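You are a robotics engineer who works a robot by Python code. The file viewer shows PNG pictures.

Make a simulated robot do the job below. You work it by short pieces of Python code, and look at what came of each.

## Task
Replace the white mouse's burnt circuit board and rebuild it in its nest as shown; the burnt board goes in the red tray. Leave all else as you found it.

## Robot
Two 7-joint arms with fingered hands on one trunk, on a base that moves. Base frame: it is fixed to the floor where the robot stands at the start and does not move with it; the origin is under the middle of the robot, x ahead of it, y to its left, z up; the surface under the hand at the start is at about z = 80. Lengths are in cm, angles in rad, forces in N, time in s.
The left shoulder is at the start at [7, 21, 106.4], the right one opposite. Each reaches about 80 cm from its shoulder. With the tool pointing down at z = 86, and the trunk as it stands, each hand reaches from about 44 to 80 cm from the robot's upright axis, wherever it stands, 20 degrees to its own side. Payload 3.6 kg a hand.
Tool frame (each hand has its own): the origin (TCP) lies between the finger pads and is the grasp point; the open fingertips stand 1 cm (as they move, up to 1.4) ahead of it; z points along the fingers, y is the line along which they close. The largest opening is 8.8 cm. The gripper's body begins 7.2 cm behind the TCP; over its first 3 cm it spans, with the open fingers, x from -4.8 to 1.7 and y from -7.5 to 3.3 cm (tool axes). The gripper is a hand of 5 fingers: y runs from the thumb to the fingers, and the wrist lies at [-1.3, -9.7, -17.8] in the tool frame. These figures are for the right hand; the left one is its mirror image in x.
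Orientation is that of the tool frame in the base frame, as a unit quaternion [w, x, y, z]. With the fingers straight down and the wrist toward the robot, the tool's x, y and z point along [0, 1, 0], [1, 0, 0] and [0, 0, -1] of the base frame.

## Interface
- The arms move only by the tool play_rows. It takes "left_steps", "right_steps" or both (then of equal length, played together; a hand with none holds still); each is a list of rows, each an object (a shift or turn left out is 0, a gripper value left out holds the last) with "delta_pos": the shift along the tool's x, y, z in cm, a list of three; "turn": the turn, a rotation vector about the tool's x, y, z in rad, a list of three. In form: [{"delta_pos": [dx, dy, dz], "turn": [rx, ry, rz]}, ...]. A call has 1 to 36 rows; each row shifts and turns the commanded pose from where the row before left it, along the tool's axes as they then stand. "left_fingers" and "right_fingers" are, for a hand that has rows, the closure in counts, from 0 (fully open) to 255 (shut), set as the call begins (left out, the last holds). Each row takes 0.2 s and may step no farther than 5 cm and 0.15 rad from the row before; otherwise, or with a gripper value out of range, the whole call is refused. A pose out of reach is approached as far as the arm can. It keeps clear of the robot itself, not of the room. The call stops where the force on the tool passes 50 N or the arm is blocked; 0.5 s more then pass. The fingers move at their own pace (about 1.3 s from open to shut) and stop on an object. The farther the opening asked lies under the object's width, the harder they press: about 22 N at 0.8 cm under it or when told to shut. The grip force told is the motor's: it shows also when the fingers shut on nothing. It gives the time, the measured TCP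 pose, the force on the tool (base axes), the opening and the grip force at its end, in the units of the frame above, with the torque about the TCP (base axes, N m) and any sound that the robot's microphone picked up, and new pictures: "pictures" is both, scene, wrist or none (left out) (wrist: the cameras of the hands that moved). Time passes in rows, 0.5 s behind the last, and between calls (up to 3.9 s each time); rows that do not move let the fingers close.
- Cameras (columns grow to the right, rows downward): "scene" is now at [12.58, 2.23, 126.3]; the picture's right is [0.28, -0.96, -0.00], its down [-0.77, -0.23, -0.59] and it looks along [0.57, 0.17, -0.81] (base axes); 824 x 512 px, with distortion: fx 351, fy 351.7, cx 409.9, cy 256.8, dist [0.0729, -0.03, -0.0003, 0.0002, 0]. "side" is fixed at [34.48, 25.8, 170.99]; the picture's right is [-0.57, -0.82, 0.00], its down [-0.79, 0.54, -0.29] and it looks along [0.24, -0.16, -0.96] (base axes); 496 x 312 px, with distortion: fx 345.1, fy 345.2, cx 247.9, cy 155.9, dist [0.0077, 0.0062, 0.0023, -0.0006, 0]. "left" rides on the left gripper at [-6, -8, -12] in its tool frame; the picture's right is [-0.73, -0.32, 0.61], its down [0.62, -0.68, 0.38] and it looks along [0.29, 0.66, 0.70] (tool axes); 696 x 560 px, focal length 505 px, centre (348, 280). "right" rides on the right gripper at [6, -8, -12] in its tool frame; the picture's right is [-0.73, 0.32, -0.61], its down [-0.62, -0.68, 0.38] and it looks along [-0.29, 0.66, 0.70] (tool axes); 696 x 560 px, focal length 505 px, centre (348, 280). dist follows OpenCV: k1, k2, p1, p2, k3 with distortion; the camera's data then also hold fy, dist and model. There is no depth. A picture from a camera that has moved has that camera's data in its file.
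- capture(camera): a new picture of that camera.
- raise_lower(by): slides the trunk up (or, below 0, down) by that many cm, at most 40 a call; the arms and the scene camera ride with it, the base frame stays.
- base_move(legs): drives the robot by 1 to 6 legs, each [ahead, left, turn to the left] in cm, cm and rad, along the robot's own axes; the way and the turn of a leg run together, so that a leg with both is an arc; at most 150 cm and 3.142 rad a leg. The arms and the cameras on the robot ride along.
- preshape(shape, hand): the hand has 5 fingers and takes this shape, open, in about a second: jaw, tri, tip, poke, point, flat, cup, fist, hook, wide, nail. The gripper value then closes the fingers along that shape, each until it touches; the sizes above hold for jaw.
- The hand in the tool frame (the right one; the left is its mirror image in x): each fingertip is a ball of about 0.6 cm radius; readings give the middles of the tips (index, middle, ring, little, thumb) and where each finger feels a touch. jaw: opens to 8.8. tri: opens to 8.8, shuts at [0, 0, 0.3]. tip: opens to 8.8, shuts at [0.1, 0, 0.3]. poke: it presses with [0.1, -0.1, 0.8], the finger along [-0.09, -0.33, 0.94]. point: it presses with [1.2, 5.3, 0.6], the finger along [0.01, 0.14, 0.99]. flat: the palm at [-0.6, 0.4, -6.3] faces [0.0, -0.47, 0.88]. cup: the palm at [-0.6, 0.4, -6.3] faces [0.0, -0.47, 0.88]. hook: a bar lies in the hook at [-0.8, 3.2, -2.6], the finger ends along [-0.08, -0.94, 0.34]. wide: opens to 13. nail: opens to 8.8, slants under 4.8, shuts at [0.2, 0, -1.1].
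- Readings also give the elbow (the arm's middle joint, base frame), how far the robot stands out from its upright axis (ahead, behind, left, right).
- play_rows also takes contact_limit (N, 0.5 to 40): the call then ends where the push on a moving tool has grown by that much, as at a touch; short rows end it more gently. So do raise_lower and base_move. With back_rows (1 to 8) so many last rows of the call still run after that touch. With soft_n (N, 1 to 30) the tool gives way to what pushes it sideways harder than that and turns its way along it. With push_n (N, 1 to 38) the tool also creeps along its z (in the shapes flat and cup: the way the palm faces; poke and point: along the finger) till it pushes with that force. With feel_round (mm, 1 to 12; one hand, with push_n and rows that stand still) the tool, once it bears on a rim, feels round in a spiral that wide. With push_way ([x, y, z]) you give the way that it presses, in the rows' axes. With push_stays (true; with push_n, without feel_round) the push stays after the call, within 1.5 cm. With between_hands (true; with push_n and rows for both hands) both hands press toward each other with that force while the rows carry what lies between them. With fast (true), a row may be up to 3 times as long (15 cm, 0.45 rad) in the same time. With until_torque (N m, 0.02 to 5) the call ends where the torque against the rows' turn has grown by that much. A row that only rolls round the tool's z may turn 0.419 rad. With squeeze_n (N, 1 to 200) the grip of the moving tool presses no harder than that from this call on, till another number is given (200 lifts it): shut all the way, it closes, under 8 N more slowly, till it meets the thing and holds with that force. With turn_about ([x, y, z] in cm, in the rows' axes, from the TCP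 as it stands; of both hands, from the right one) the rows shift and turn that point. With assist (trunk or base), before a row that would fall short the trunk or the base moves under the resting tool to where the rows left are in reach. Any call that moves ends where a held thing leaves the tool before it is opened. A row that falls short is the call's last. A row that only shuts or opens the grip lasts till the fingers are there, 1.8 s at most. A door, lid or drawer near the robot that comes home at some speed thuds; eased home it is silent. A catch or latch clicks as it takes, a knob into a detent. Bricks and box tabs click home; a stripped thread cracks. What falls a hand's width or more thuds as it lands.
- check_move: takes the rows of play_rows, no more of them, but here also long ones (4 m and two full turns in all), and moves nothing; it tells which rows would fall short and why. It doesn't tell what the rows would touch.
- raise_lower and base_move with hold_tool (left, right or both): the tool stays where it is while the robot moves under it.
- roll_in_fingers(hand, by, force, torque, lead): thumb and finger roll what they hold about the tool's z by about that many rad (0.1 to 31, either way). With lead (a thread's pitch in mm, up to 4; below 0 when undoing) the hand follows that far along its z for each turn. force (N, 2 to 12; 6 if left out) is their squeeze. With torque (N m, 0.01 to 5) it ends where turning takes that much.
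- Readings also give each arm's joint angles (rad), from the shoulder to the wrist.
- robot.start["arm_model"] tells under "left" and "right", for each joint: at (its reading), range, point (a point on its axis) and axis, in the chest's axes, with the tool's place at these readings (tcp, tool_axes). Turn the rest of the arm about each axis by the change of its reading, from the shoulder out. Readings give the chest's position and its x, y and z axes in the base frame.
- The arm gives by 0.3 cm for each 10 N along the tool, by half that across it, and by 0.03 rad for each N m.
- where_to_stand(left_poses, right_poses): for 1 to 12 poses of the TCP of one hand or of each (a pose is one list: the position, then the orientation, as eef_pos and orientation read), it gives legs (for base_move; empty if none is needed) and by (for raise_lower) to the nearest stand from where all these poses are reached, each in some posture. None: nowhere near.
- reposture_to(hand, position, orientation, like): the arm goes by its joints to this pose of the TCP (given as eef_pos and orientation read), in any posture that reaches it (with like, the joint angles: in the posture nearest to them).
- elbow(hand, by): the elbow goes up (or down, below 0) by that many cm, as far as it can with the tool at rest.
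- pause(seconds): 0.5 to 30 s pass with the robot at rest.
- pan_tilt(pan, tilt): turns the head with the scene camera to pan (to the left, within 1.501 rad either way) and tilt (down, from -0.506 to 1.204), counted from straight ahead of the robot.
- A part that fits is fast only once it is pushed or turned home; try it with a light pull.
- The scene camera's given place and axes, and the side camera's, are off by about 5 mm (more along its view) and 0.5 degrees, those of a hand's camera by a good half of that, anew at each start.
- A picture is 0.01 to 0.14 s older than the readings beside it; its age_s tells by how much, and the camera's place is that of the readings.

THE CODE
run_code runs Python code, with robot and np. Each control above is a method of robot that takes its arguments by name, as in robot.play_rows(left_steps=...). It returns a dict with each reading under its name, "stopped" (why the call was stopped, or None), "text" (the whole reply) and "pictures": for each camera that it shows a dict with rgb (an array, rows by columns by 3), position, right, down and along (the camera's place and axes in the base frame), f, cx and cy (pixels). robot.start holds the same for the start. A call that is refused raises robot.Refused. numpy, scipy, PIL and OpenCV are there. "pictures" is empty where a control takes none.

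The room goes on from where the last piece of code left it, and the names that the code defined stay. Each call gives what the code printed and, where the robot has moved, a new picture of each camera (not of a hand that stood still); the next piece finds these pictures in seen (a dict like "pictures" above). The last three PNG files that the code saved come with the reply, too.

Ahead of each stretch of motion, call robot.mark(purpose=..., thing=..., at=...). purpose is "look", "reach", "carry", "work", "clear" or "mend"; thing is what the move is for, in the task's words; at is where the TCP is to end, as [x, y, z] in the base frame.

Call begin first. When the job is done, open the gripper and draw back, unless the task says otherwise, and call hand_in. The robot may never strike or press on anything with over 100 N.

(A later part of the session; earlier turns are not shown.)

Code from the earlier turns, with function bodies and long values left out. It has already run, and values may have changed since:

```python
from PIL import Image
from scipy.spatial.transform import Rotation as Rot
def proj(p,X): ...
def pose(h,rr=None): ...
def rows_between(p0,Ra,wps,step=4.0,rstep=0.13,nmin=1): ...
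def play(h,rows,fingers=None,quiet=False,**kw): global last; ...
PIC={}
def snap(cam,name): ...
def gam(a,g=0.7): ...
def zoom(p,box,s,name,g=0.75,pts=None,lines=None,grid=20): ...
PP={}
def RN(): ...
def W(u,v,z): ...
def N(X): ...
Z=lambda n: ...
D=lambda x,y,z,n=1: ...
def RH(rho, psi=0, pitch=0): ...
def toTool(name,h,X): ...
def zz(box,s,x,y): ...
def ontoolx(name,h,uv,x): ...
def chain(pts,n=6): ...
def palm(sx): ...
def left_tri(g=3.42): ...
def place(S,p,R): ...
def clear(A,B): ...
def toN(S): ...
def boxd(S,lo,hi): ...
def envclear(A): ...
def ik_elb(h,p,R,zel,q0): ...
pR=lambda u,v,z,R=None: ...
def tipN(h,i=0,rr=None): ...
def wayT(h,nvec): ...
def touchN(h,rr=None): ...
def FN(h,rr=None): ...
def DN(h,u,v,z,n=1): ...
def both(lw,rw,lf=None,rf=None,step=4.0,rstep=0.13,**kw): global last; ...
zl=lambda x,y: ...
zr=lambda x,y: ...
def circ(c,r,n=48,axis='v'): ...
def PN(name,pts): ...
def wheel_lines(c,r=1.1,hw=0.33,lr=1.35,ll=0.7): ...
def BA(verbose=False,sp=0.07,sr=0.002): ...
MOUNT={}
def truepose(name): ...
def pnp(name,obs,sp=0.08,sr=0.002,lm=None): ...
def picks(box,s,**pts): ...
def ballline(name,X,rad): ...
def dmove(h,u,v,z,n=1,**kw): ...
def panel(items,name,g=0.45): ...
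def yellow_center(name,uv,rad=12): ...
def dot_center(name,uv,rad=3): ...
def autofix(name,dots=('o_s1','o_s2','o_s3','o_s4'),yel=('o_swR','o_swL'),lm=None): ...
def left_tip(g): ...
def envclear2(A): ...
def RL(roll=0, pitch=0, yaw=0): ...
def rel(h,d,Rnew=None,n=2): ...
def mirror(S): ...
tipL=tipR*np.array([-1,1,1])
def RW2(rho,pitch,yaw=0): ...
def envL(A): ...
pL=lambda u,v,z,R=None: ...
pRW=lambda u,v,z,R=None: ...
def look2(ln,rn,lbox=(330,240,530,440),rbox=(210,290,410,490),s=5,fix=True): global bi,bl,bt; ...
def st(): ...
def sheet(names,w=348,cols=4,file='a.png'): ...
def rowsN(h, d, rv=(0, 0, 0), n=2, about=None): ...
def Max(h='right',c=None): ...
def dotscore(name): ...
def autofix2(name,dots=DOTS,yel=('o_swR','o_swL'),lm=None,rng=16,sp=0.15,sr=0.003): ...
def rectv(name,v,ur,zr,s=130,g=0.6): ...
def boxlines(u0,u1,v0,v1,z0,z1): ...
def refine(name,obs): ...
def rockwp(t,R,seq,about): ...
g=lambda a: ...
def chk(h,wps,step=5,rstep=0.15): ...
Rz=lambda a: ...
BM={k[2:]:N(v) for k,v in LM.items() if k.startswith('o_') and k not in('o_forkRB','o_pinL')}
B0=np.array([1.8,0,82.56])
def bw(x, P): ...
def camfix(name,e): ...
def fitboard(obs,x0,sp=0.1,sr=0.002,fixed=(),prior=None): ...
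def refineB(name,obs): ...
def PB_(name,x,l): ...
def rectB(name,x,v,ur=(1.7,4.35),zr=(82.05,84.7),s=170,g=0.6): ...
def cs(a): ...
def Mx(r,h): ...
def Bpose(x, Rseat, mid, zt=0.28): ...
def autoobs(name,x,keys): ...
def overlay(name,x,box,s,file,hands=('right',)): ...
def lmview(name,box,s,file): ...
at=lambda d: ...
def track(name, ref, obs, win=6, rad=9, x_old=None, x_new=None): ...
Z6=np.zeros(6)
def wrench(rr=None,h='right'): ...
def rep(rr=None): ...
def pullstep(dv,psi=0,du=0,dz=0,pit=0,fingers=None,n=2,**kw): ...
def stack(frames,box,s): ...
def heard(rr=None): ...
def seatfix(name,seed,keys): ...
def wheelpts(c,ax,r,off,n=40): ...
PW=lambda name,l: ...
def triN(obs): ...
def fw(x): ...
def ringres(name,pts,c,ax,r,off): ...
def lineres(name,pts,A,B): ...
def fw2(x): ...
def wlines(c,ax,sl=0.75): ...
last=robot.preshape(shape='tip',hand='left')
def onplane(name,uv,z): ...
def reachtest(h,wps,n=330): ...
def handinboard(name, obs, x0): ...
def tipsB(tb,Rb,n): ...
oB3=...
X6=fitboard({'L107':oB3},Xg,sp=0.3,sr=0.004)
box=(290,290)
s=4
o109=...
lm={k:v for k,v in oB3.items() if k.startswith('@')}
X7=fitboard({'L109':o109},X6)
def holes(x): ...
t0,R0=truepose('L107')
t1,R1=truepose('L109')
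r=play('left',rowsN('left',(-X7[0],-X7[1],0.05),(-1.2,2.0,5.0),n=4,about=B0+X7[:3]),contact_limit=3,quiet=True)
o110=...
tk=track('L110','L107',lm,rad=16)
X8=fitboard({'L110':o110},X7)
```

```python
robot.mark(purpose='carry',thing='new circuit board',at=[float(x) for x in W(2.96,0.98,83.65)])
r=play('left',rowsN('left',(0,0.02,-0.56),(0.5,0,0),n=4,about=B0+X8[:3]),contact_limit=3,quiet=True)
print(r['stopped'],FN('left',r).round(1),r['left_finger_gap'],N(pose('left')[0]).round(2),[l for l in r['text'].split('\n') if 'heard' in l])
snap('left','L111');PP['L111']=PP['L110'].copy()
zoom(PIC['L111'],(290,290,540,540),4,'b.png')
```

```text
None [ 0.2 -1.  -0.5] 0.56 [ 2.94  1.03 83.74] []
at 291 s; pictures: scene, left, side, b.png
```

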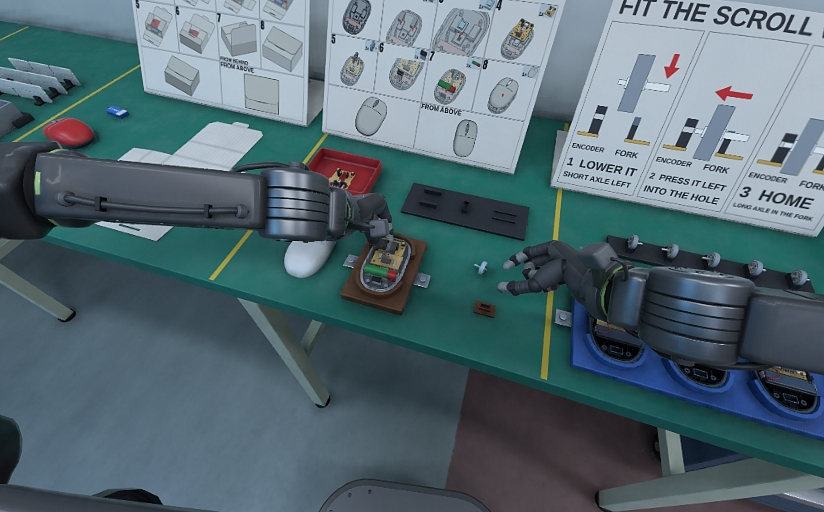

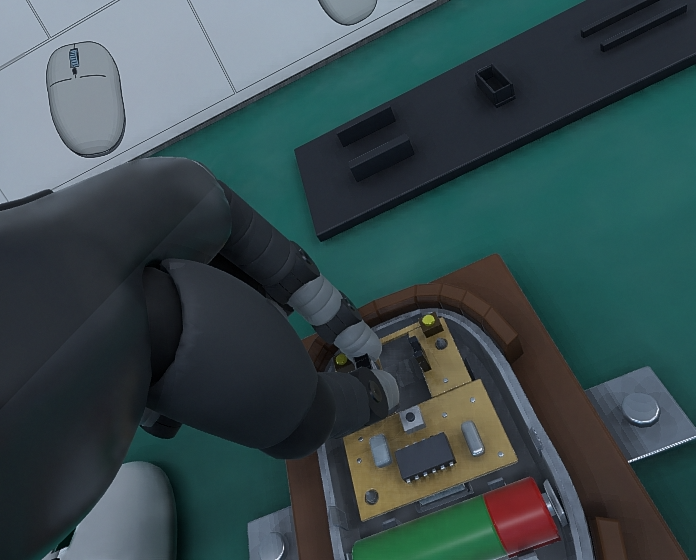

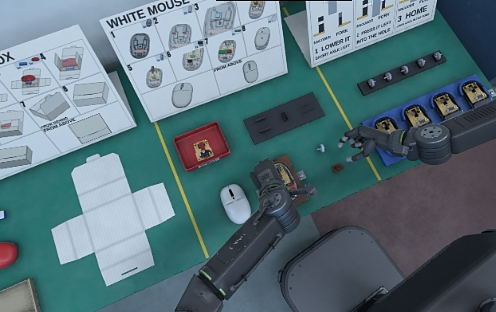

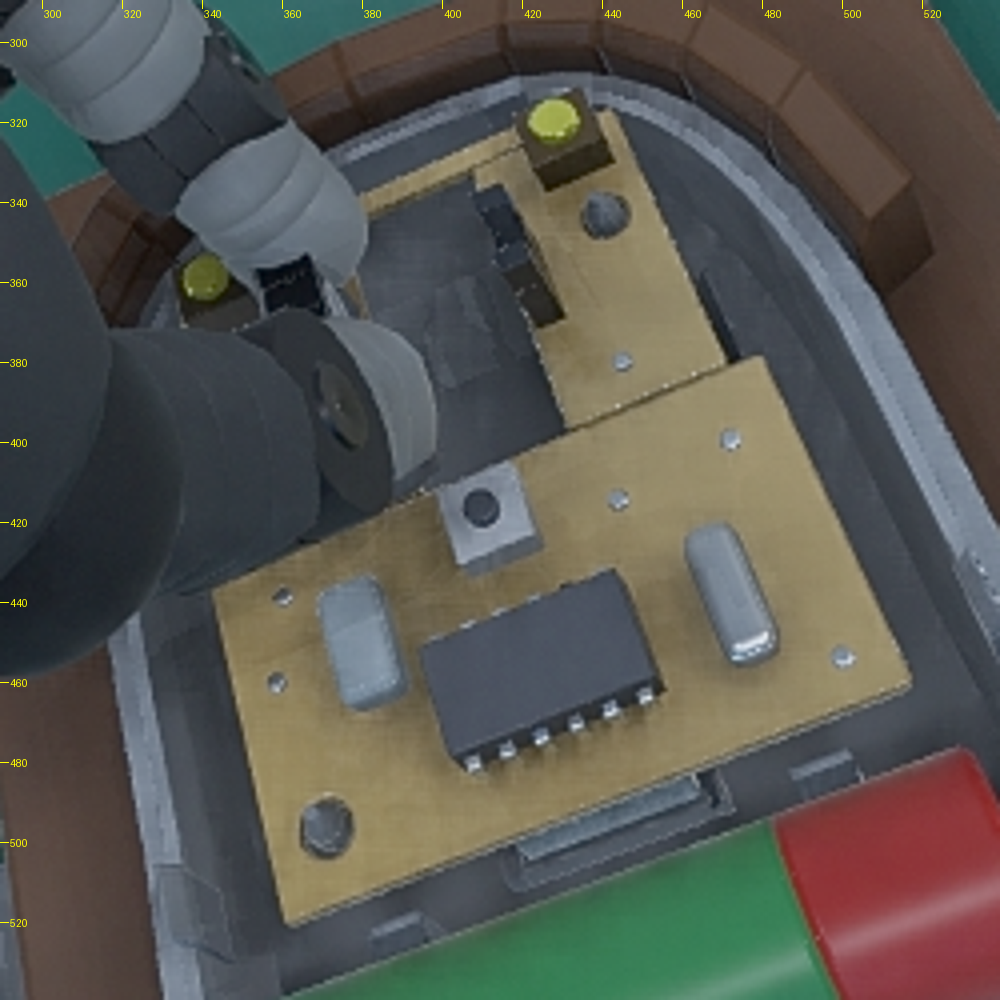

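```python
o111=picks(box,s,swR=(554,120),swL=(204,276),dpi=(481,508),s1=(623,360),s2=(618,499),s4=(730,438),s3=(843,656),l2=(282,597),l3=(276,681),stR=(762,356),RR=(912,682),RL=(286,922))
tk=track('L111','L107',lm,rad=16);print(tk.keys());o111.update(tk)
X9=fitboard({'L111':o111},X8);holes(X9)
```

```text
dict_keys(['@x_a', '@x_b', '@x_e', '@x_f', '@x_g', '@x_j'])
L111 [ 0.16 -0.05 -0.  ] {'swR': [-0.0, 0.0], 'swL': [0.1, -0.2], 'dpi': [-0.2, -0.5], 's1': [-0.0, 0.6], 's2': [-0.0, 0.1], 's4': [0.3, 0.3], 's3': [-0.0, 0.0], 'l2': [0.2, -0.4], 'l3': [0.2, 0.4], 'stR': [-0.7, -0.2], 'RR': [0.1, -0.1], 'RL': [-0.1, 0.2], '@x_a': [-0.3, 0.1], '@x_b': [0.6, -0.9], '@x_e': [-0.3, -1.1], '@x_f': [0.1, 0.1], '@x_g': [0.1, 1.2], '@x_j': [0.0, 0.2]}
shift [-0.   -0.05  0.04] rot deg [-0.4  0.9  0.4] sd [0.02 0.01 0.05] [0.5 0.4 0.2]
hL [-0.01 -0.06  0.06]
hR [ 0.01 -0.04  0.03]
at 291 s; pictures: none, as the robot has not moved
```

```python
robot.mark(purpose='work',thing='new circuit board',at=[float(x) for x in W(2.95,1.03,83.55)])
r=play('left',rowsN('left',(0,0.02,-0.3),(0,0,0),n=4),contact_limit=3,quiet=True)
print(r['stopped'],FN('left',r).round(1),r['left_finger_gap'],N(pose('left')[0]).round(2),[l for l in r['text'].split('\n') if 'heard' in l])
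snap('left','L112');PP['L112']=PP['L111'].copy()
o112=track('L112','L111',o111,x_old=X9,x_new=X9,rad=12)
X10=fitboard({'L112':o112},X9);holes(X10)
zoom(PIC['L112'],(290,290,540,540),4,'b.png',pts=list(o112.values()))
```

```text
stopped in row 4 (left hand): the force on the tool changed by as much as was asked; the commanded pose now lies on the row's line, as far along as the tool got [0.2 0.6 0.4] 0.48 [ 2.94  1.05 83.7 ] []
L112 [ 0.17 -0.05 -0.  ] {'swR': [0.2, 0.2], 'swL': [0.3, -0.4], 'dpi': [-0.2, -0.4], 's1': [-0.2, 0.4], 's3': [0.1, 0.1], 'stR': [-0.4, -0.3], 'RR': [0.1, -0.1], 'RL': [0.1, 0.3], '@x_a': [-0.1, 0.0], '@x_b': [0.6, -0.7], '@x_e': [-0.3, -0.9], '@x_f': [0.1, -0.0], '@x_g': [-0.1, 1.4], '@x_j': [0.0, 0.5]}
shift [ 0.   -0.07 -0.02] rot deg [0.6 0.4 0.7] sd [0.02 0.01 0.05] [0.7 0.5 0.2]
hL [-0.02 -0.09  0.01]
hR [ 0.02 -0.05 -0.05]
at 293 s; pictures: scene, side, b.png
```

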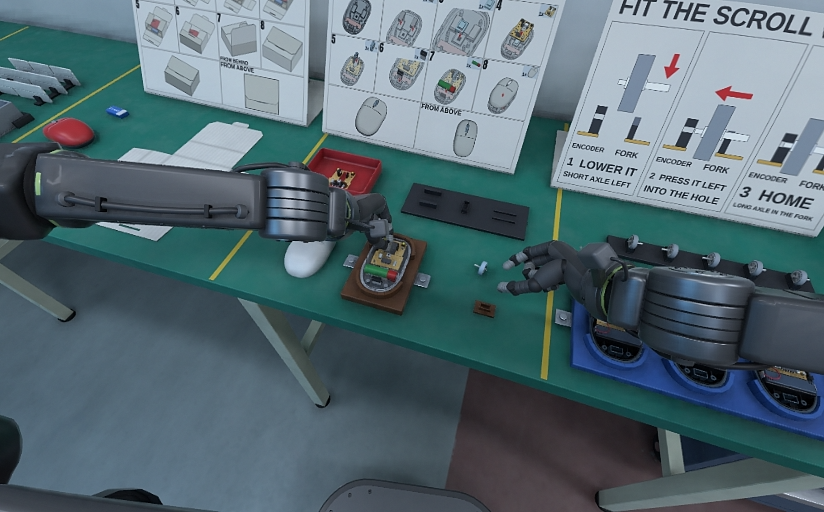

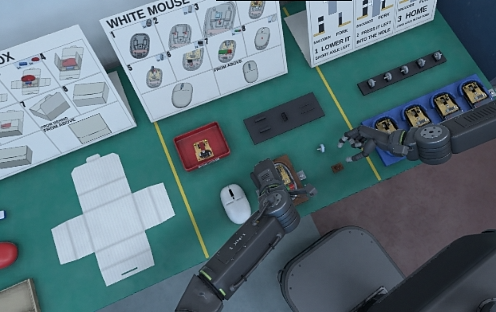

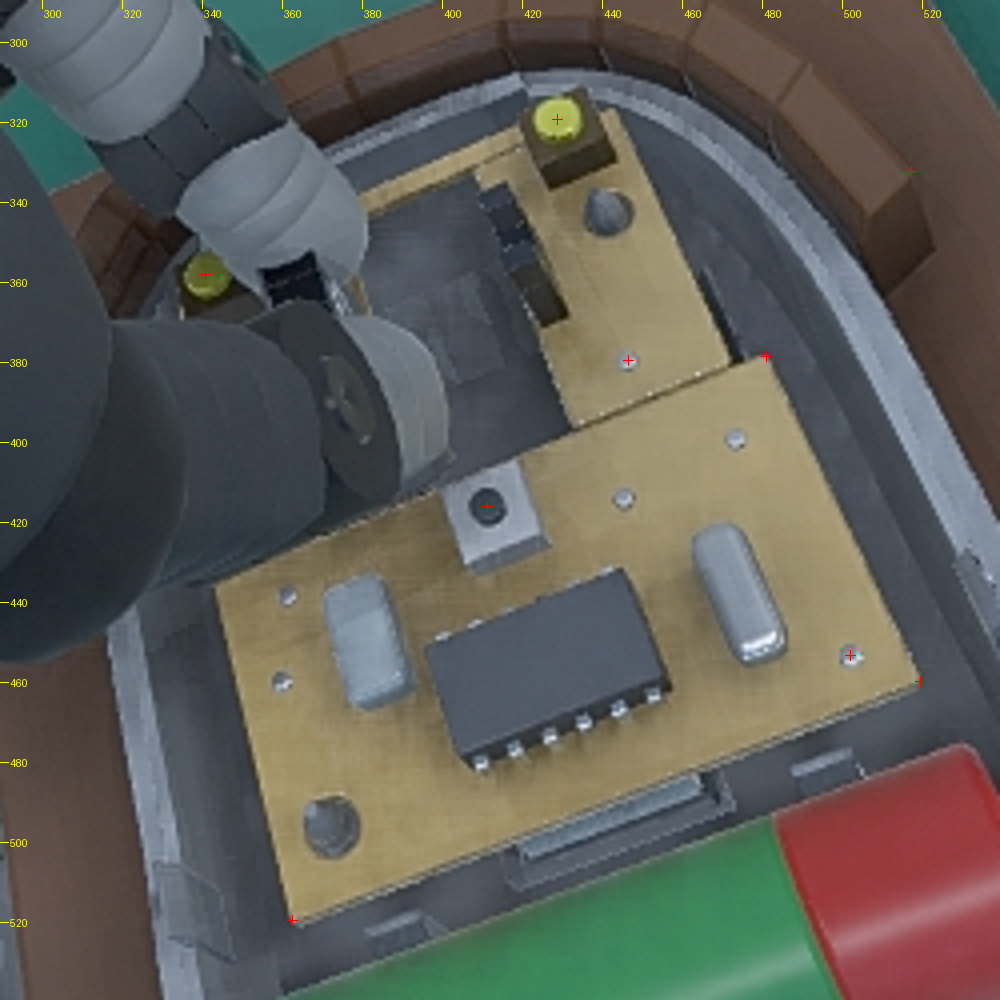

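```python
print('tipL',tipL,'MOUNT',{h:MOUNT[h][0].round(2) for h in MOUNT})
print('right tips',np.array(last['right_fingertips']).round(2).tolist())
print('left tips',np.array(last['left_fingertips']).round(2).tolist())
print('joints L',last['left_joint_angles'] if 'left_joint_angles' in last else [k for k in last])
for h in('left','right'):
    am=robot.start['arm_model'][h]
    print(h,{k:(v if k!='joints' else [(j['range']) for j in v]) for k,v in am.items()} if isinstance(am,dict) else am)
H=np.array([3.02,0.5,83.33])
def camN(h,p,R): return N(p+R@MOUNT[h][0])
for rr in (25,30,40,48):
    R=RW2(rr,9,0);c=camN('right',pRW(3.02,-0.36,83.33,R),R);print('right',rr,c.round(1))
for a in [(35,-10,-25),(35,0,-25),(35,10,-25),(35,10,0),(35,20,0),(30,20,-10),(40,10,10),(35,0,0)]:
    R=RL(*a);p=pL(3.0,1.25,84.3,R);c=camN('left',p,R);print(a,c.round(1),'wrist',N(p+R@np.array([1.3,-9.7,-17.8])).round(1),reachtest('left',[(p+[0,0,2],R)],120))
```

```text
tipL [-0.25 -0.1   0.27] MOUNT {'left': array([ -6.,  -8., -12.]), 'right': array([  6.,  -8., -12.])}
right tips [[0.05, 2.14, 0.27], [-0.67, -0.31, -4.01], [-2.15, -0.59, -4.69], [-3.02, -0.67, -5.14], [-0.05, -2.26, 0.17]]
left tips [[-0.2, 0.78, 0.37], [0.71, -0.23, -4.88], [2.09, -0.36, -5.48], [3.09, -0.49, -5.88], [-0.06, -0.88, 0.2]]
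joints L ['stopped', 'text', 't', 'left_eef_pos', 'left_orientation', 'left_contact_force', 'left_wrist_torque', 'left_finger_gap', 'left_gripper_force', 'left_shape', 'left_fingertips', 'left_touch', 'left_joint angles', 'left_elbow', 'right_eef_pos', 'right_orientation', 'right_contact_force', 'right_wrist_torque', 'right_finger_gap', 'right_gripper_force', 'right_shape', 'right_fingertips', 'right_joint angles', 'right_elbow', "left joints allow a turn about the tool's z of", 'trunk travel left (down, up)', 'robot x, y, heading', 'stands out', 'chest position', 'chest axes', 'head pan, tilt', 'stopped in row 4 (left hand)', 'pictures']
left {'at': [1.41267, 1.27357, -1.12207, 2.13, 1.20934, -1.41075, 0.83427], 'range': [[-1.15192, 2.96706], [-0.40143, 2.56563], [-2.56563, 2.56563], [0.03491, 2.51327], [-2.86234, 2.86234], [-1.41372, 1.41372], [-3.00197, 3.00197]], 'point': [[6.72, 14.17, 0.04], [6.72, 20.96, 0.05], [9.38, 29.76, -0.37], [18.27, 49.53, -0.47], [26.22, 44.67, 2.43], [38.6, 30.19, 7.85], [41.93, 30.2, 3.47]], 'axis': [[0.0, -1.0, -0.0006], [0.1549, -0.0006, 0.9879], [-0.2893, -0.9562, 0.0448], [0.2702, -0.1264, -0.9545], [-0.625, 0.731, -0.2738], [-0.5895, -0.6719, -0.4484], [-0.6049, -0.0009, 0.7963]], 'slides': [False, False, False, False, False, False, False], 'tcp': [48.36, 28.95, -9.9], 'tool_axes': [[-0.0007, 1.0, 0.0006], [1.0, 0.0007, 0.0038], [0.0038, 0.0006, -1.0]]}
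right {'at': [1.94657, 0.72676, -1.62577, 1.88478, -1.83923, 1.41249, -1.95651], 'range': [[-1.15192, 2.96706], [-0.40143, 2.56563], [-2.56563, 2.56563], [0.03491, 2.51327], [-2.86234, 2.86234], [-1.41372, 1.41372], [-3.00197, 3.00197]], 'point': [[6.72, -14.3, 0.02], [6.72, -21.09, 0.02], [13.11, -27.21, 2.56], [29.88, -39.31, 9.04], [36.02, -31.96, 10.91], [43.76, -13.84, 12.89], [47.09, -13.84, 8.51]], 'axis': [[0.0, -1.0, -0.0006], [0.3695, 0.0006, -0.9292], [0.6944, -0.6647, 0.2757], [-0.335, 0.0405, 0.9414], [0.3913, 0.9148, 0.0999], [-0.7376, 0.3766, -0.5605], [0.6052, 0.0004, -0.7961]], 'slides': [False, False, False, False, False, False, False], 'tcp': [53.53, -12.57, -4.85], 'tool_axes': [[0.0001, 1.0, 0.0006], [1.0, -0.0001, 0.0042], [0.0042, 0.0006, -1.0]]}
right 25 [-2.7 -0.1 98.1]
right 30 [-2.8 -1.3 98. ]
right 40 [-2.8 -3.6 97.7]
right 48 [-2.9 -5.4 97.1]
(35, -10, -25) [-5.4  6.7 96.4] wrist [-4.  16.1 96.6] every row is in reach
(35, 0, -25) [-3.2  6.7 97.6] wrist [-0.8 15.9 98.2] every row is in reach
(35, 10, -25) [-0.8  6.4 98.6] wrist [ 2.5 15.2 99.4] every row is in reach
(35, 10, 0) [-2.6  4.3 98.6] wrist [-3.3 13.7 99.4] every row is in reach
(35, 20, 0) [-0.2  4.7 99.3] wrist [  0.2  14.1 100. ] every row is in reach
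(30, 20, -10) [ 0.2  3.9 99.5] wrist [  2.2  13.  101.1] every row is in reach
(40, 10, 10) [-3.3  4.4 98.3] wrist [-5.6 13.6 98.2] every row is in reach
(35, 0, 0) [-4.9  3.6 97.6] wrist [-6.6 12.9 98.2] every row is in reach
at 293 s; pictures: scene, side
```

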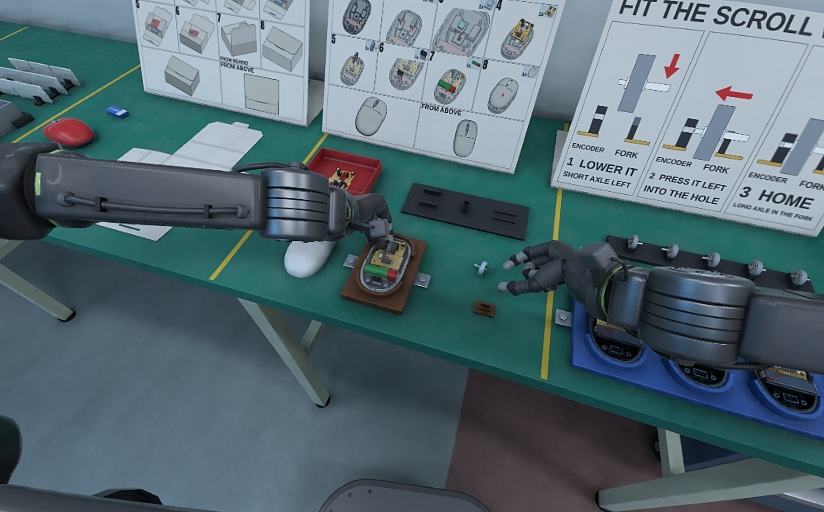

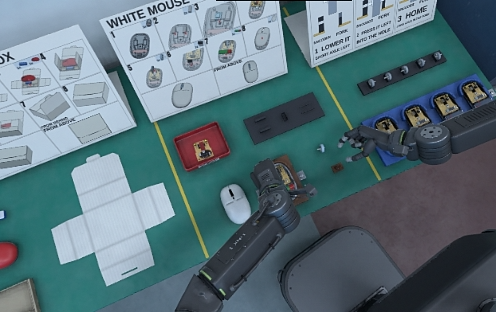

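```python
snap('right','R102')
Image.fromarray(gam(PIC['R102']['rgb'],0.75)).save('a.png')
WB=np.array([4.55,-14.3,81.28])
uv=PW('R102',[WB])[0] if 'R102' in PP else proj(PIC['R102'],[W(*WB)])[0];print(uv)
zoom(PIC['R102'],(int(uv[0])-70,int(uv[1])-70,int(uv[0])+70,int(uv[1])+70),7,'b.png')
print(last['right_joint angles'],last['left_joint angles'],last['trunk travel left (down, up)'])
for roll in(-30,-15,0,15):
    for yaw in(70,76,82):
        R=RW2(roll,0,yaw);p=pRW(WB[0],WB[1],82.1,R)
        print(roll,yaw,reachtest('right',[(pRW(WB[0],WB[1]-1,86,RW2(roll,0,40)),RW2(roll,0,40)),(p+[0,0,3],R),(p,R)],200))
```

```text
[317.75 330.11]
[1.614, 1.169, -1.951, 2.491, -2.642, 0.782, -0.773] [1.571, 0.876, -1.806, 2.222, 0.731, -1.0, 1.641] [-60.0, 34.0]
-30 70 every row is in reach
-30 76 every row is in reach
-30 82 every row is in reach
-15 70 every row is in reach
-15 76 every row is in reach
-15 82 every row is in reach
0 70 every row is in reach
0 76 right hand would fall short: row 4 (row 4: joint 7 at its end (1 is at the shoulder); short by 3.0 cm and 0.017 rad; another posture of the arm reaches the last pose; with assist the robot looks for a
0 82 right hand would fall short: row 3, 4 (row 3: joint 7 at its end (1 is at the shoulder); short by 0.3 cm and 0.14 rad; another posture of the arm reaches the last pose; with assist the robot looks for
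15 70 right hand would fall short: row 2, 3 (row 2: joint 7 at its end (1 is at the shoulder); short by 0.3 cm and 0.087 rad; another posture of the arm reaches the last pose; with assist the robot looks fo
15 76 right hand would fall short: row 2, 3 (row 2: joint 7 at its end (1 is at the shoulder); short by 0.4 cm and 0.175 rad; another posture of the arm reaches the last pose; with assist the robot looks fo
15 82 right hand would fall short: row 2, 3 (row 2: joint 7 at its end (1 is at the shoulder); short by 0.5 cm and 0.279 rad; another posture of the arm reaches the last pose; with assist the robot looks fo
at 293 s; pictures: scene, side, a.png, b.png
```

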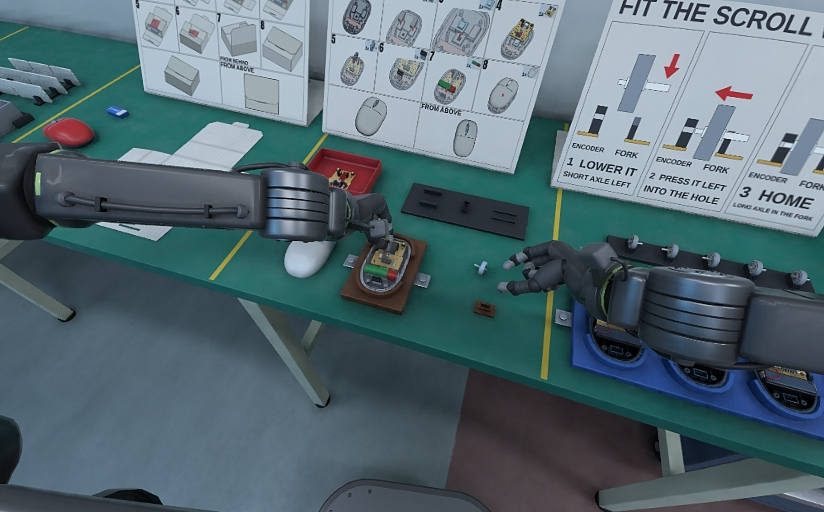

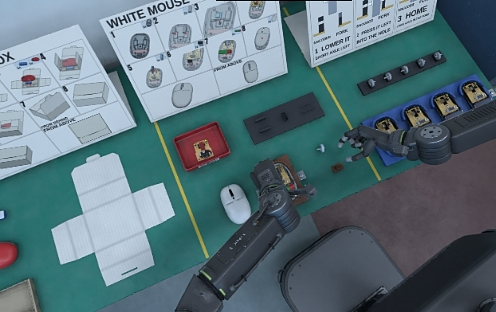

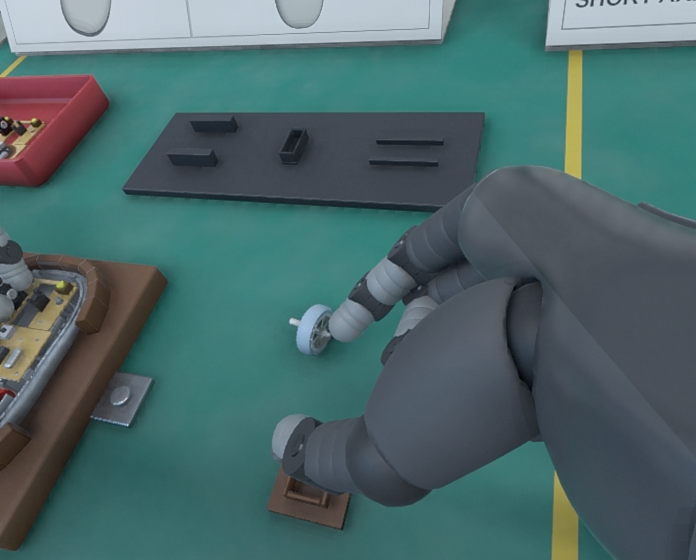

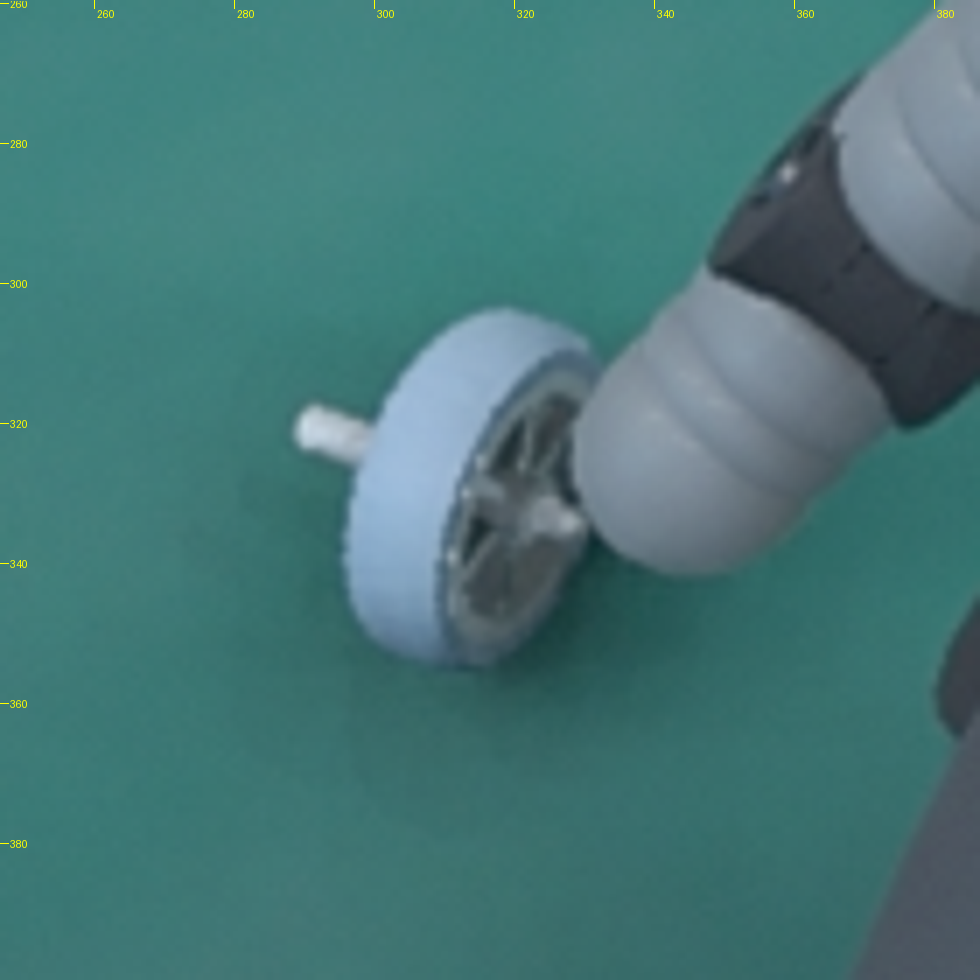

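```python
RLW=RL(35,-10,0);PLW=pL(3.0,12,91,RLW)
def chk2(rw,lw=None):
    lw=lw or [(pose('left')[0]+[0,0,3],pose('left')[1]),(PLW,RLW)]
    L=rows_between(*pose('left'),lw,400,1.0);Rr=Z(len(L))+rows_between(*pose('right'),rw,400,0.6)
    L=L+Z(len(Rr)-len(L))
    t=robot.check_move(left_steps=L,right_steps=Rr)['text'].split('\n')[0]
    return t[:150]
def at(roll,yaw,z=81.3,uv=WB[:2],pitch=0):
    R=RW2(roll,pitch,yaw);return (pRW(uv[0],uv[1],z,R),R)
for roll in(-15,0,20,40):
    for yaw in(-100,-115,-130,-145):
        print(roll,yaw,chk2([at(roll,-14,84),at(roll,yaw,84),at(roll,yaw)]))
for roll in(25,40):
    for yaw in(40,50,60):
        print(roll,yaw,chk2([at(roll,-14,84),at(roll,yaw,84),at(roll,yaw)]))
```

```text
-15 -100 right hand would fall short: row 7, 8 (row 7: joint 3, 6 at its end (1 is at the shoulder); short by 0.2 cm and 0.489 rad; no clear posture reaches th
-15 -115 right hand would fall short: row 6, 7, 8 (row 6: joint 3, 6 at its end (1 is at the shoulder); short by 0.2 cm and 0.157 rad; no clear posture reaches
-15 -130 right hand would fall short: row 7, 8, 9 (row 7: joint 3, 6 at its end (1 is at the shoulder); short by 0.2 cm and 0.506 rad; no clear posture reaches
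-15 -145 right hand would fall short: row 6, 7, 8, 9 (row 6: joint 3, 6 at its end (1 is at the shoulder); short by 0.2 cm and 0.122 rad; the last pose is in r
0 -100 every row is in reach
0 -115 right hand would fall short: row 7, 8 (row 7: joint 3, 6 at its end (1 is at the shoulder); short by 0.2 cm and 0.192 rad; the last pose is in reach w
0 -130 right hand would fall short: row 8, 9 (row 8: joint 3, 6 at its end (1 is at the shoulder); short by 0.2 cm and 0.454 rad; the last pose is in reach w
0 -145 right hand would fall short: row 7, 8, 9 (row 7: joint 3, 6 at its end (1 is at the shoulder); short by 0.2 cm and 0.14 rad; the last pose is in reach
20 -100 every row is in reach
20 -115 every row is in reach
20 -130 right hand would fall short: row 7, 8 (row 7: joint 3, 6 at its end (1 is at the shoulder); short by 0.1 cm and 0.227 rad; no clear posture reaches th
20 -145 right hand would fall short: row 7, 8 (row 7: joint 3, 6 at its end (1 is at the shoulder); short by 0.2 cm and 0.489 rad; no clear posture reaches th
40 -100 every row is in reach
40 -115 right hand would fall short: row 6, 7 (row 6: the arm would meet the robot's body; short by 0.0 cm and 0.175 rad; no clear posture reaches the last po
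40 -130 right hand would fall short: row 7, 8 (row 7: the arm would meet the robot's body; short by 0.0 cm and 0.436 rad; no clear posture reaches the last po
40 -145 right hand would fall short: row 6, 7, 8 (row 6: the arm would meet the robot's body; short by 0.0 cm and 0.122 rad; no clear posture reaches the last
25 40 every row is in reach
25 50 every row is in reach
25 60 every row is in reach
40 40 every row is in reach
40 50 every row is in reach
40 60 right hand would fall short: row 7 (row 7: joint 7 at its end (1 is at the shoulder); short by 2.5 cm and 0.052 rad; another posture of the arm reache
at 293 s; pictures: scene, side
```

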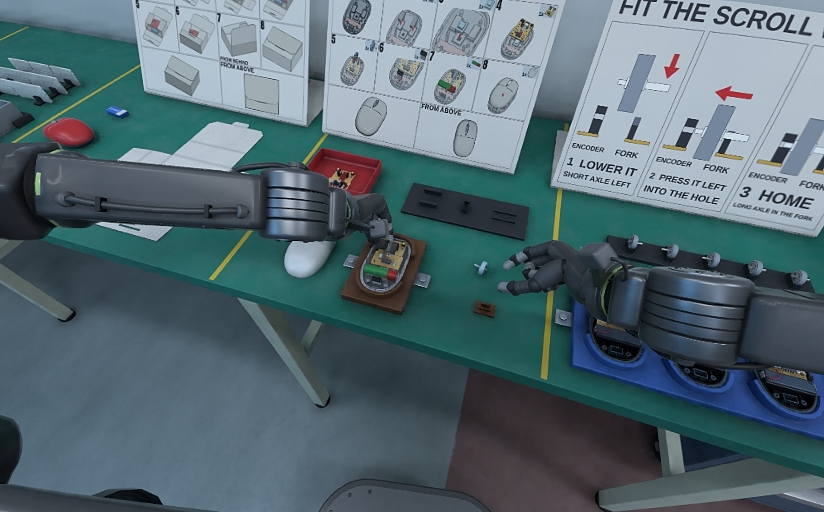

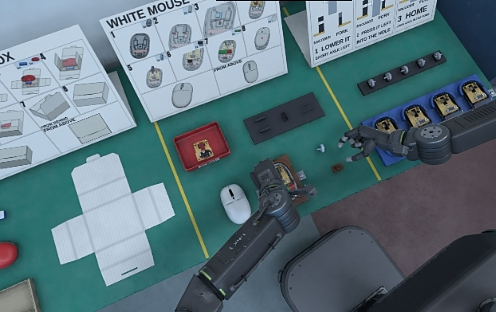

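```python
PP['R102']=PP.get('R101',np.zeros(6)).copy();print(PP['R102'])
for k,uv,z in [('matNL',(125,193),80.15),('matNR',(440,212),80.15),('rest1',(267,511),80.15),('rest2',(343,529),80.15),('rest3',(350,495),80.15),('nestFR',(167,283),80.15),('tab',(153,380),80.2),('tab2',(129,428),80.2)]:
    print(k,onplane('R102',uv,z).round(1))
box=(247,260);s=7
pk=picks(box,s,le=(303,428),se=(578,521))
A_=onplane('R102',pk['le'],81.28);B_=onplane('R102',pk['se'],81.28);print(A_,B_,np.linalg.norm(A_-B_),np.degrees(np.arctan2(*(A_-B_)[1::-1])))
zoom(PIC['R102'],(247,260,387,400),7,'b.png',lines=[PW('R102',l) for l in wlines(B_+(A_-B_)*0.7/2.06,B_-A_)])
SD=(6.0,-15.5)
for r1,y1,r2,p2 in[(-10,78,40,12),(0,72,35,12),(0,72,40,12),(-15,84,40,12)]:
    print(r1,y1,r2,p2,chk2([at(r1,-14,84,pitch=12),at(r1,-14,pitch=12),at(r1,30,83,SD,12),at(r1,y1,81.3,SD,12),at(r1,y1,85,SD,12),at(20,0,86,SD,12),at(r2,y1-180,85,SD,p2),at(r2,y1-180,81.3,SD,p2),at(r2,y1-180,84,SD,p2),at(r2,0,87,(3,-8),9),at(r2,0,83.3,(3,-0.3),9)]))
```

```text
[0. 0. 0. 0. 0. 0.]
matNL [13.1  2.  80.2]
matNR [ 13.  -18.5  80.2]
rest1 [ -3.  -14.3  80.2]
rest2 [ -2.9 -17.4  80.2]
rest3 [ -1.7 -17.3  80.2]
nestFR [ 6.7 -4.7 80.2]
tab [ 1.2 -6.8 80.2]
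tab2 [-1.1 -6.8 80.2]
[  4.74 -12.97  81.28] [  4.34 -14.99  81.28] 2.06245003399506 78.84553804796266
-10 78 40 12 right hand would fall short: row 10 (row 10: joint 7 at its end (1 is at the shoulder); short by 0.3 cm and 0.0 rad; another posture of the arm reache
0 72 35 12 right hand would fall short: row 10 (row 10: joint 7 at its end (1 is at the shoulder); short by 2.0 cm and 0.0 rad; another posture of the arm reache
0 72 40 12 right hand would fall short: row 10 (row 10: joint 7 at its end (1 is at the shoulder); short by 2.0 cm and 0.0 rad; another posture of the arm reache
-15 84 40 12 every row is in reach
at 293 s; pictures: scene, side, b.png
```

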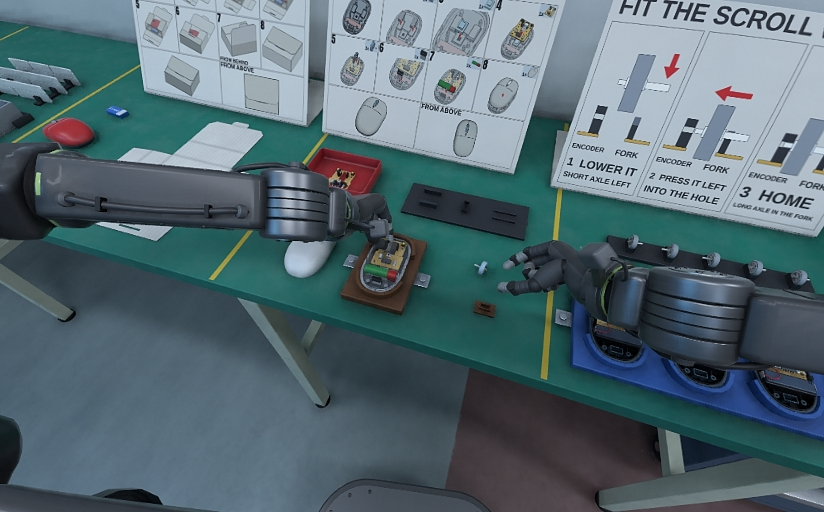

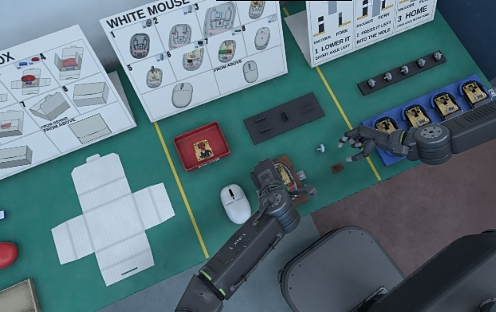

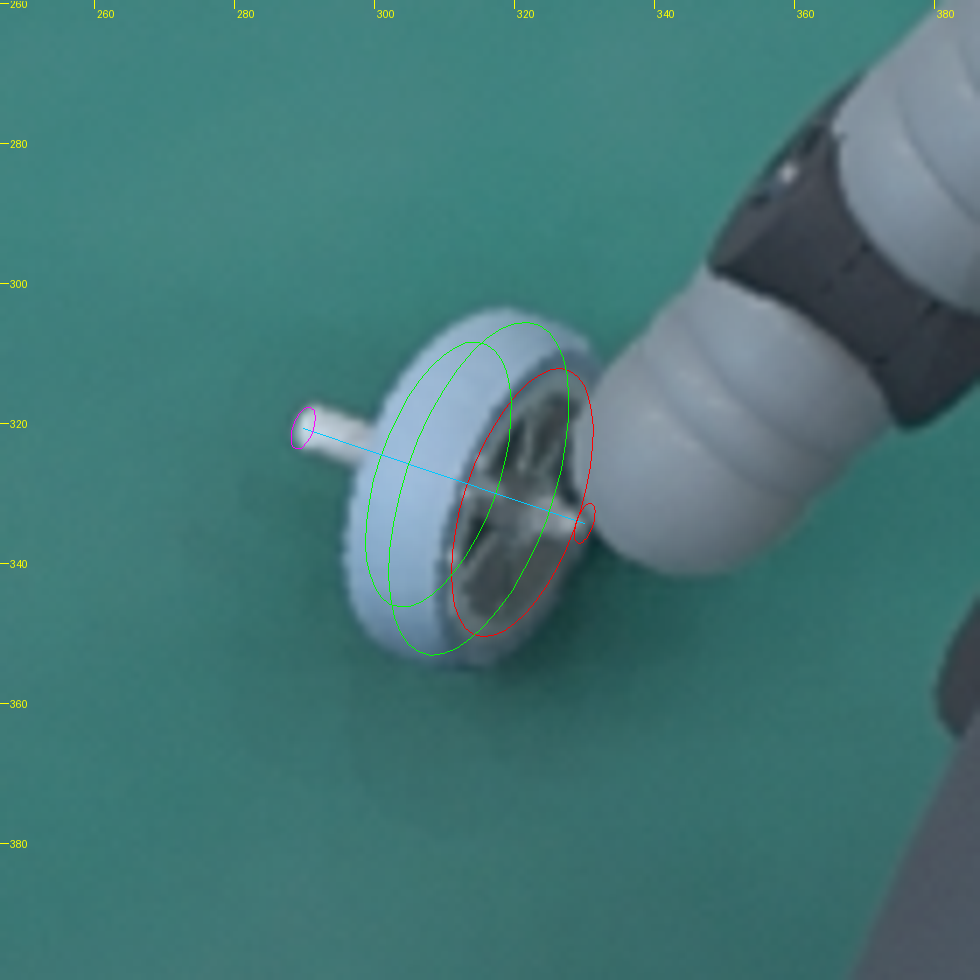

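```python
def maxyaw(roll,pitch,sign,uv,z0=81.3,lo=60,hi=125):
    while hi-lo>2:
        m=(lo+hi)/2
        t=chk2([at(roll,-14,84,uv,pitch),at(roll,sign*m*0.6,84,uv,pitch),at(roll,sign*m,84,uv,pitch),at(roll,sign*m,z0,uv,pitch),at(roll,sign*m,84.5,uv,pitch)])
        if t.startswith('every'): lo=m
        else: hi=m
    return sign*lo
for uv in[(6,-15.5),(6,-19)]:
    for roll,pitch in[(-12,12),(-12,0),(-12,-12),(-20,0)]: print(uv,roll,pitch,maxyaw(roll,pitch,1,uv))
    for roll,pitch in[(40,12),(34,12),(40,0)]: print(uv,roll,pitch,maxyaw(roll,pitch,-1,uv,lo=80,hi=140))
```

```text
(6, -15.5) -12 12 79.296875
(6, -15.5) -12 0 84.375
(6, -15.5) -12 -12 90.46875
(6, -15.5) -20 0 95.546875
(6, -15.5) 40 12 -134.375
(6, -15.5) 34 12 -138.125
(6, -15.5) 40 0 -110.0
(6, -19) -12 12 77.265625
(6, -19) -12 0 81.328125
(6, -19) -12 -12 82.34375
(6, -19) -20 0 90.46875
(6, -19) 40 12 -138.125
(6, -19) 34 12 -138.125
(6, -19) 40 0 -113.75
at 293 s; pictures: scene, side
```

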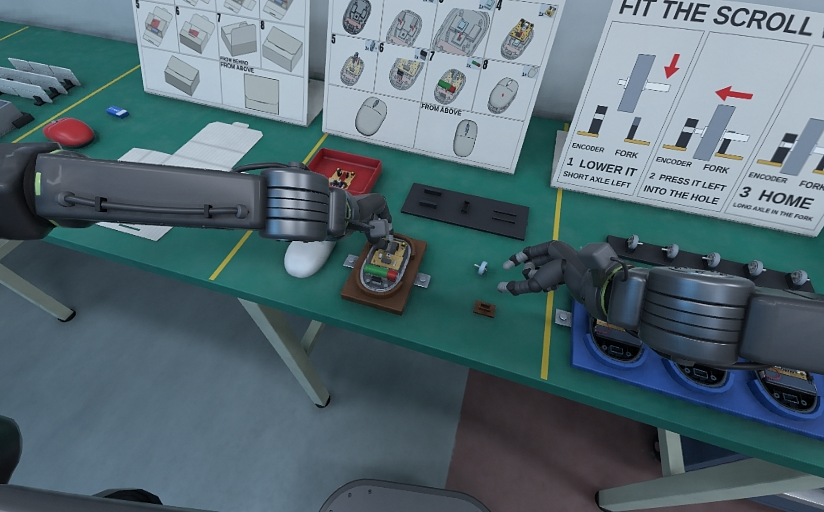

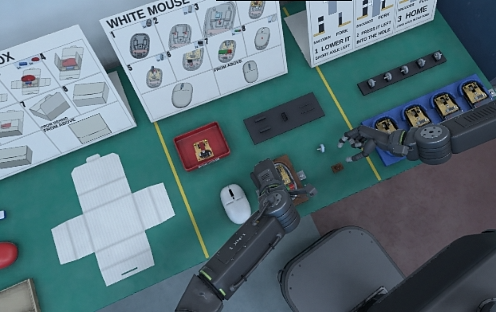

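```python
WB=np.array([4.48,-14.3,81.3]);Y1=-13
RG1=RW2(10,11,Y1)
tl,Rl=pose('left')
lw=[(tl,Rl,1),(tl+[0,0,0.3],Rl,1),(tl+[0,0,1.3],Rl,1),(tl+[0,0.5,3.3],Rl,1),(PLW,RLW,5)]
rw=[(pRW(WB[0],WB[1],84.0,RG1),RG1,9)]
robot.mark(purpose='reach',thing='wheel',at=[float(x) for x in rw[-1][0]])
r=both(lw,rw,lf=217,rf=160)
snap('left','L113');snap('right','R103')
PP['R103']=np.zeros(6)
uv=PW('R103',[WB])[0];print(uv)
zoom(PIC['R103'],(int(uv[0])-70,int(uv[1])-70,int(uv[0])+70,int(uv[1])+70),7,'b.png',lines=[PW('R103',l) for l in wlines(WB,(-0.22,-0.97,0),0.7)])
```

```text
left pos [49.85, 19.2, 91.06] yaw -5.0 z [0.068, -0.591, -0.804] F [-0.2, -0.1, -0.7] T [-0.03, -0.02, -0.01] gap 1.24 grip 0.1 tip
   tips [[0.02, 1.3, 0.43], [0.7, -0.33, -3.93], [2.03, -0.57, -4.66], [3.11, -0.67, -5.17], [0.0, -1.32, 0.19]] q [1.639, 1.344, -1.756, 2.143, 1.304, -0.49, 1.021]
right pos [46.21, -7.17, 84.25] yaw -23.9 z [-0.095, 0.234, -0.968] F [-0.3, -0.9, 0.6] T [-0.03, -0.04, -0.03] gap 3.29 grip 0.1 tip
   tips [[0.0, 2.19, 0.27], [-0.67, -0.28, -4.01], [-2.15, -0.59, -4.69], [-3.02, -0.67, -5.14], [-0.03, -2.32, 0.26]] q [1.913, 0.565, -2.056, 2.138, -1.993, 1.23, -0.976]
   t 295.8 stopped None | left joints allow a turn about the tool's z of: [0.0, -2.443] | right joints allow a turn about the tool's z of: [1.745, -1.222]
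[296.23 390.78]
at 296 s; pictures: scene, right, left, side, b.png
```

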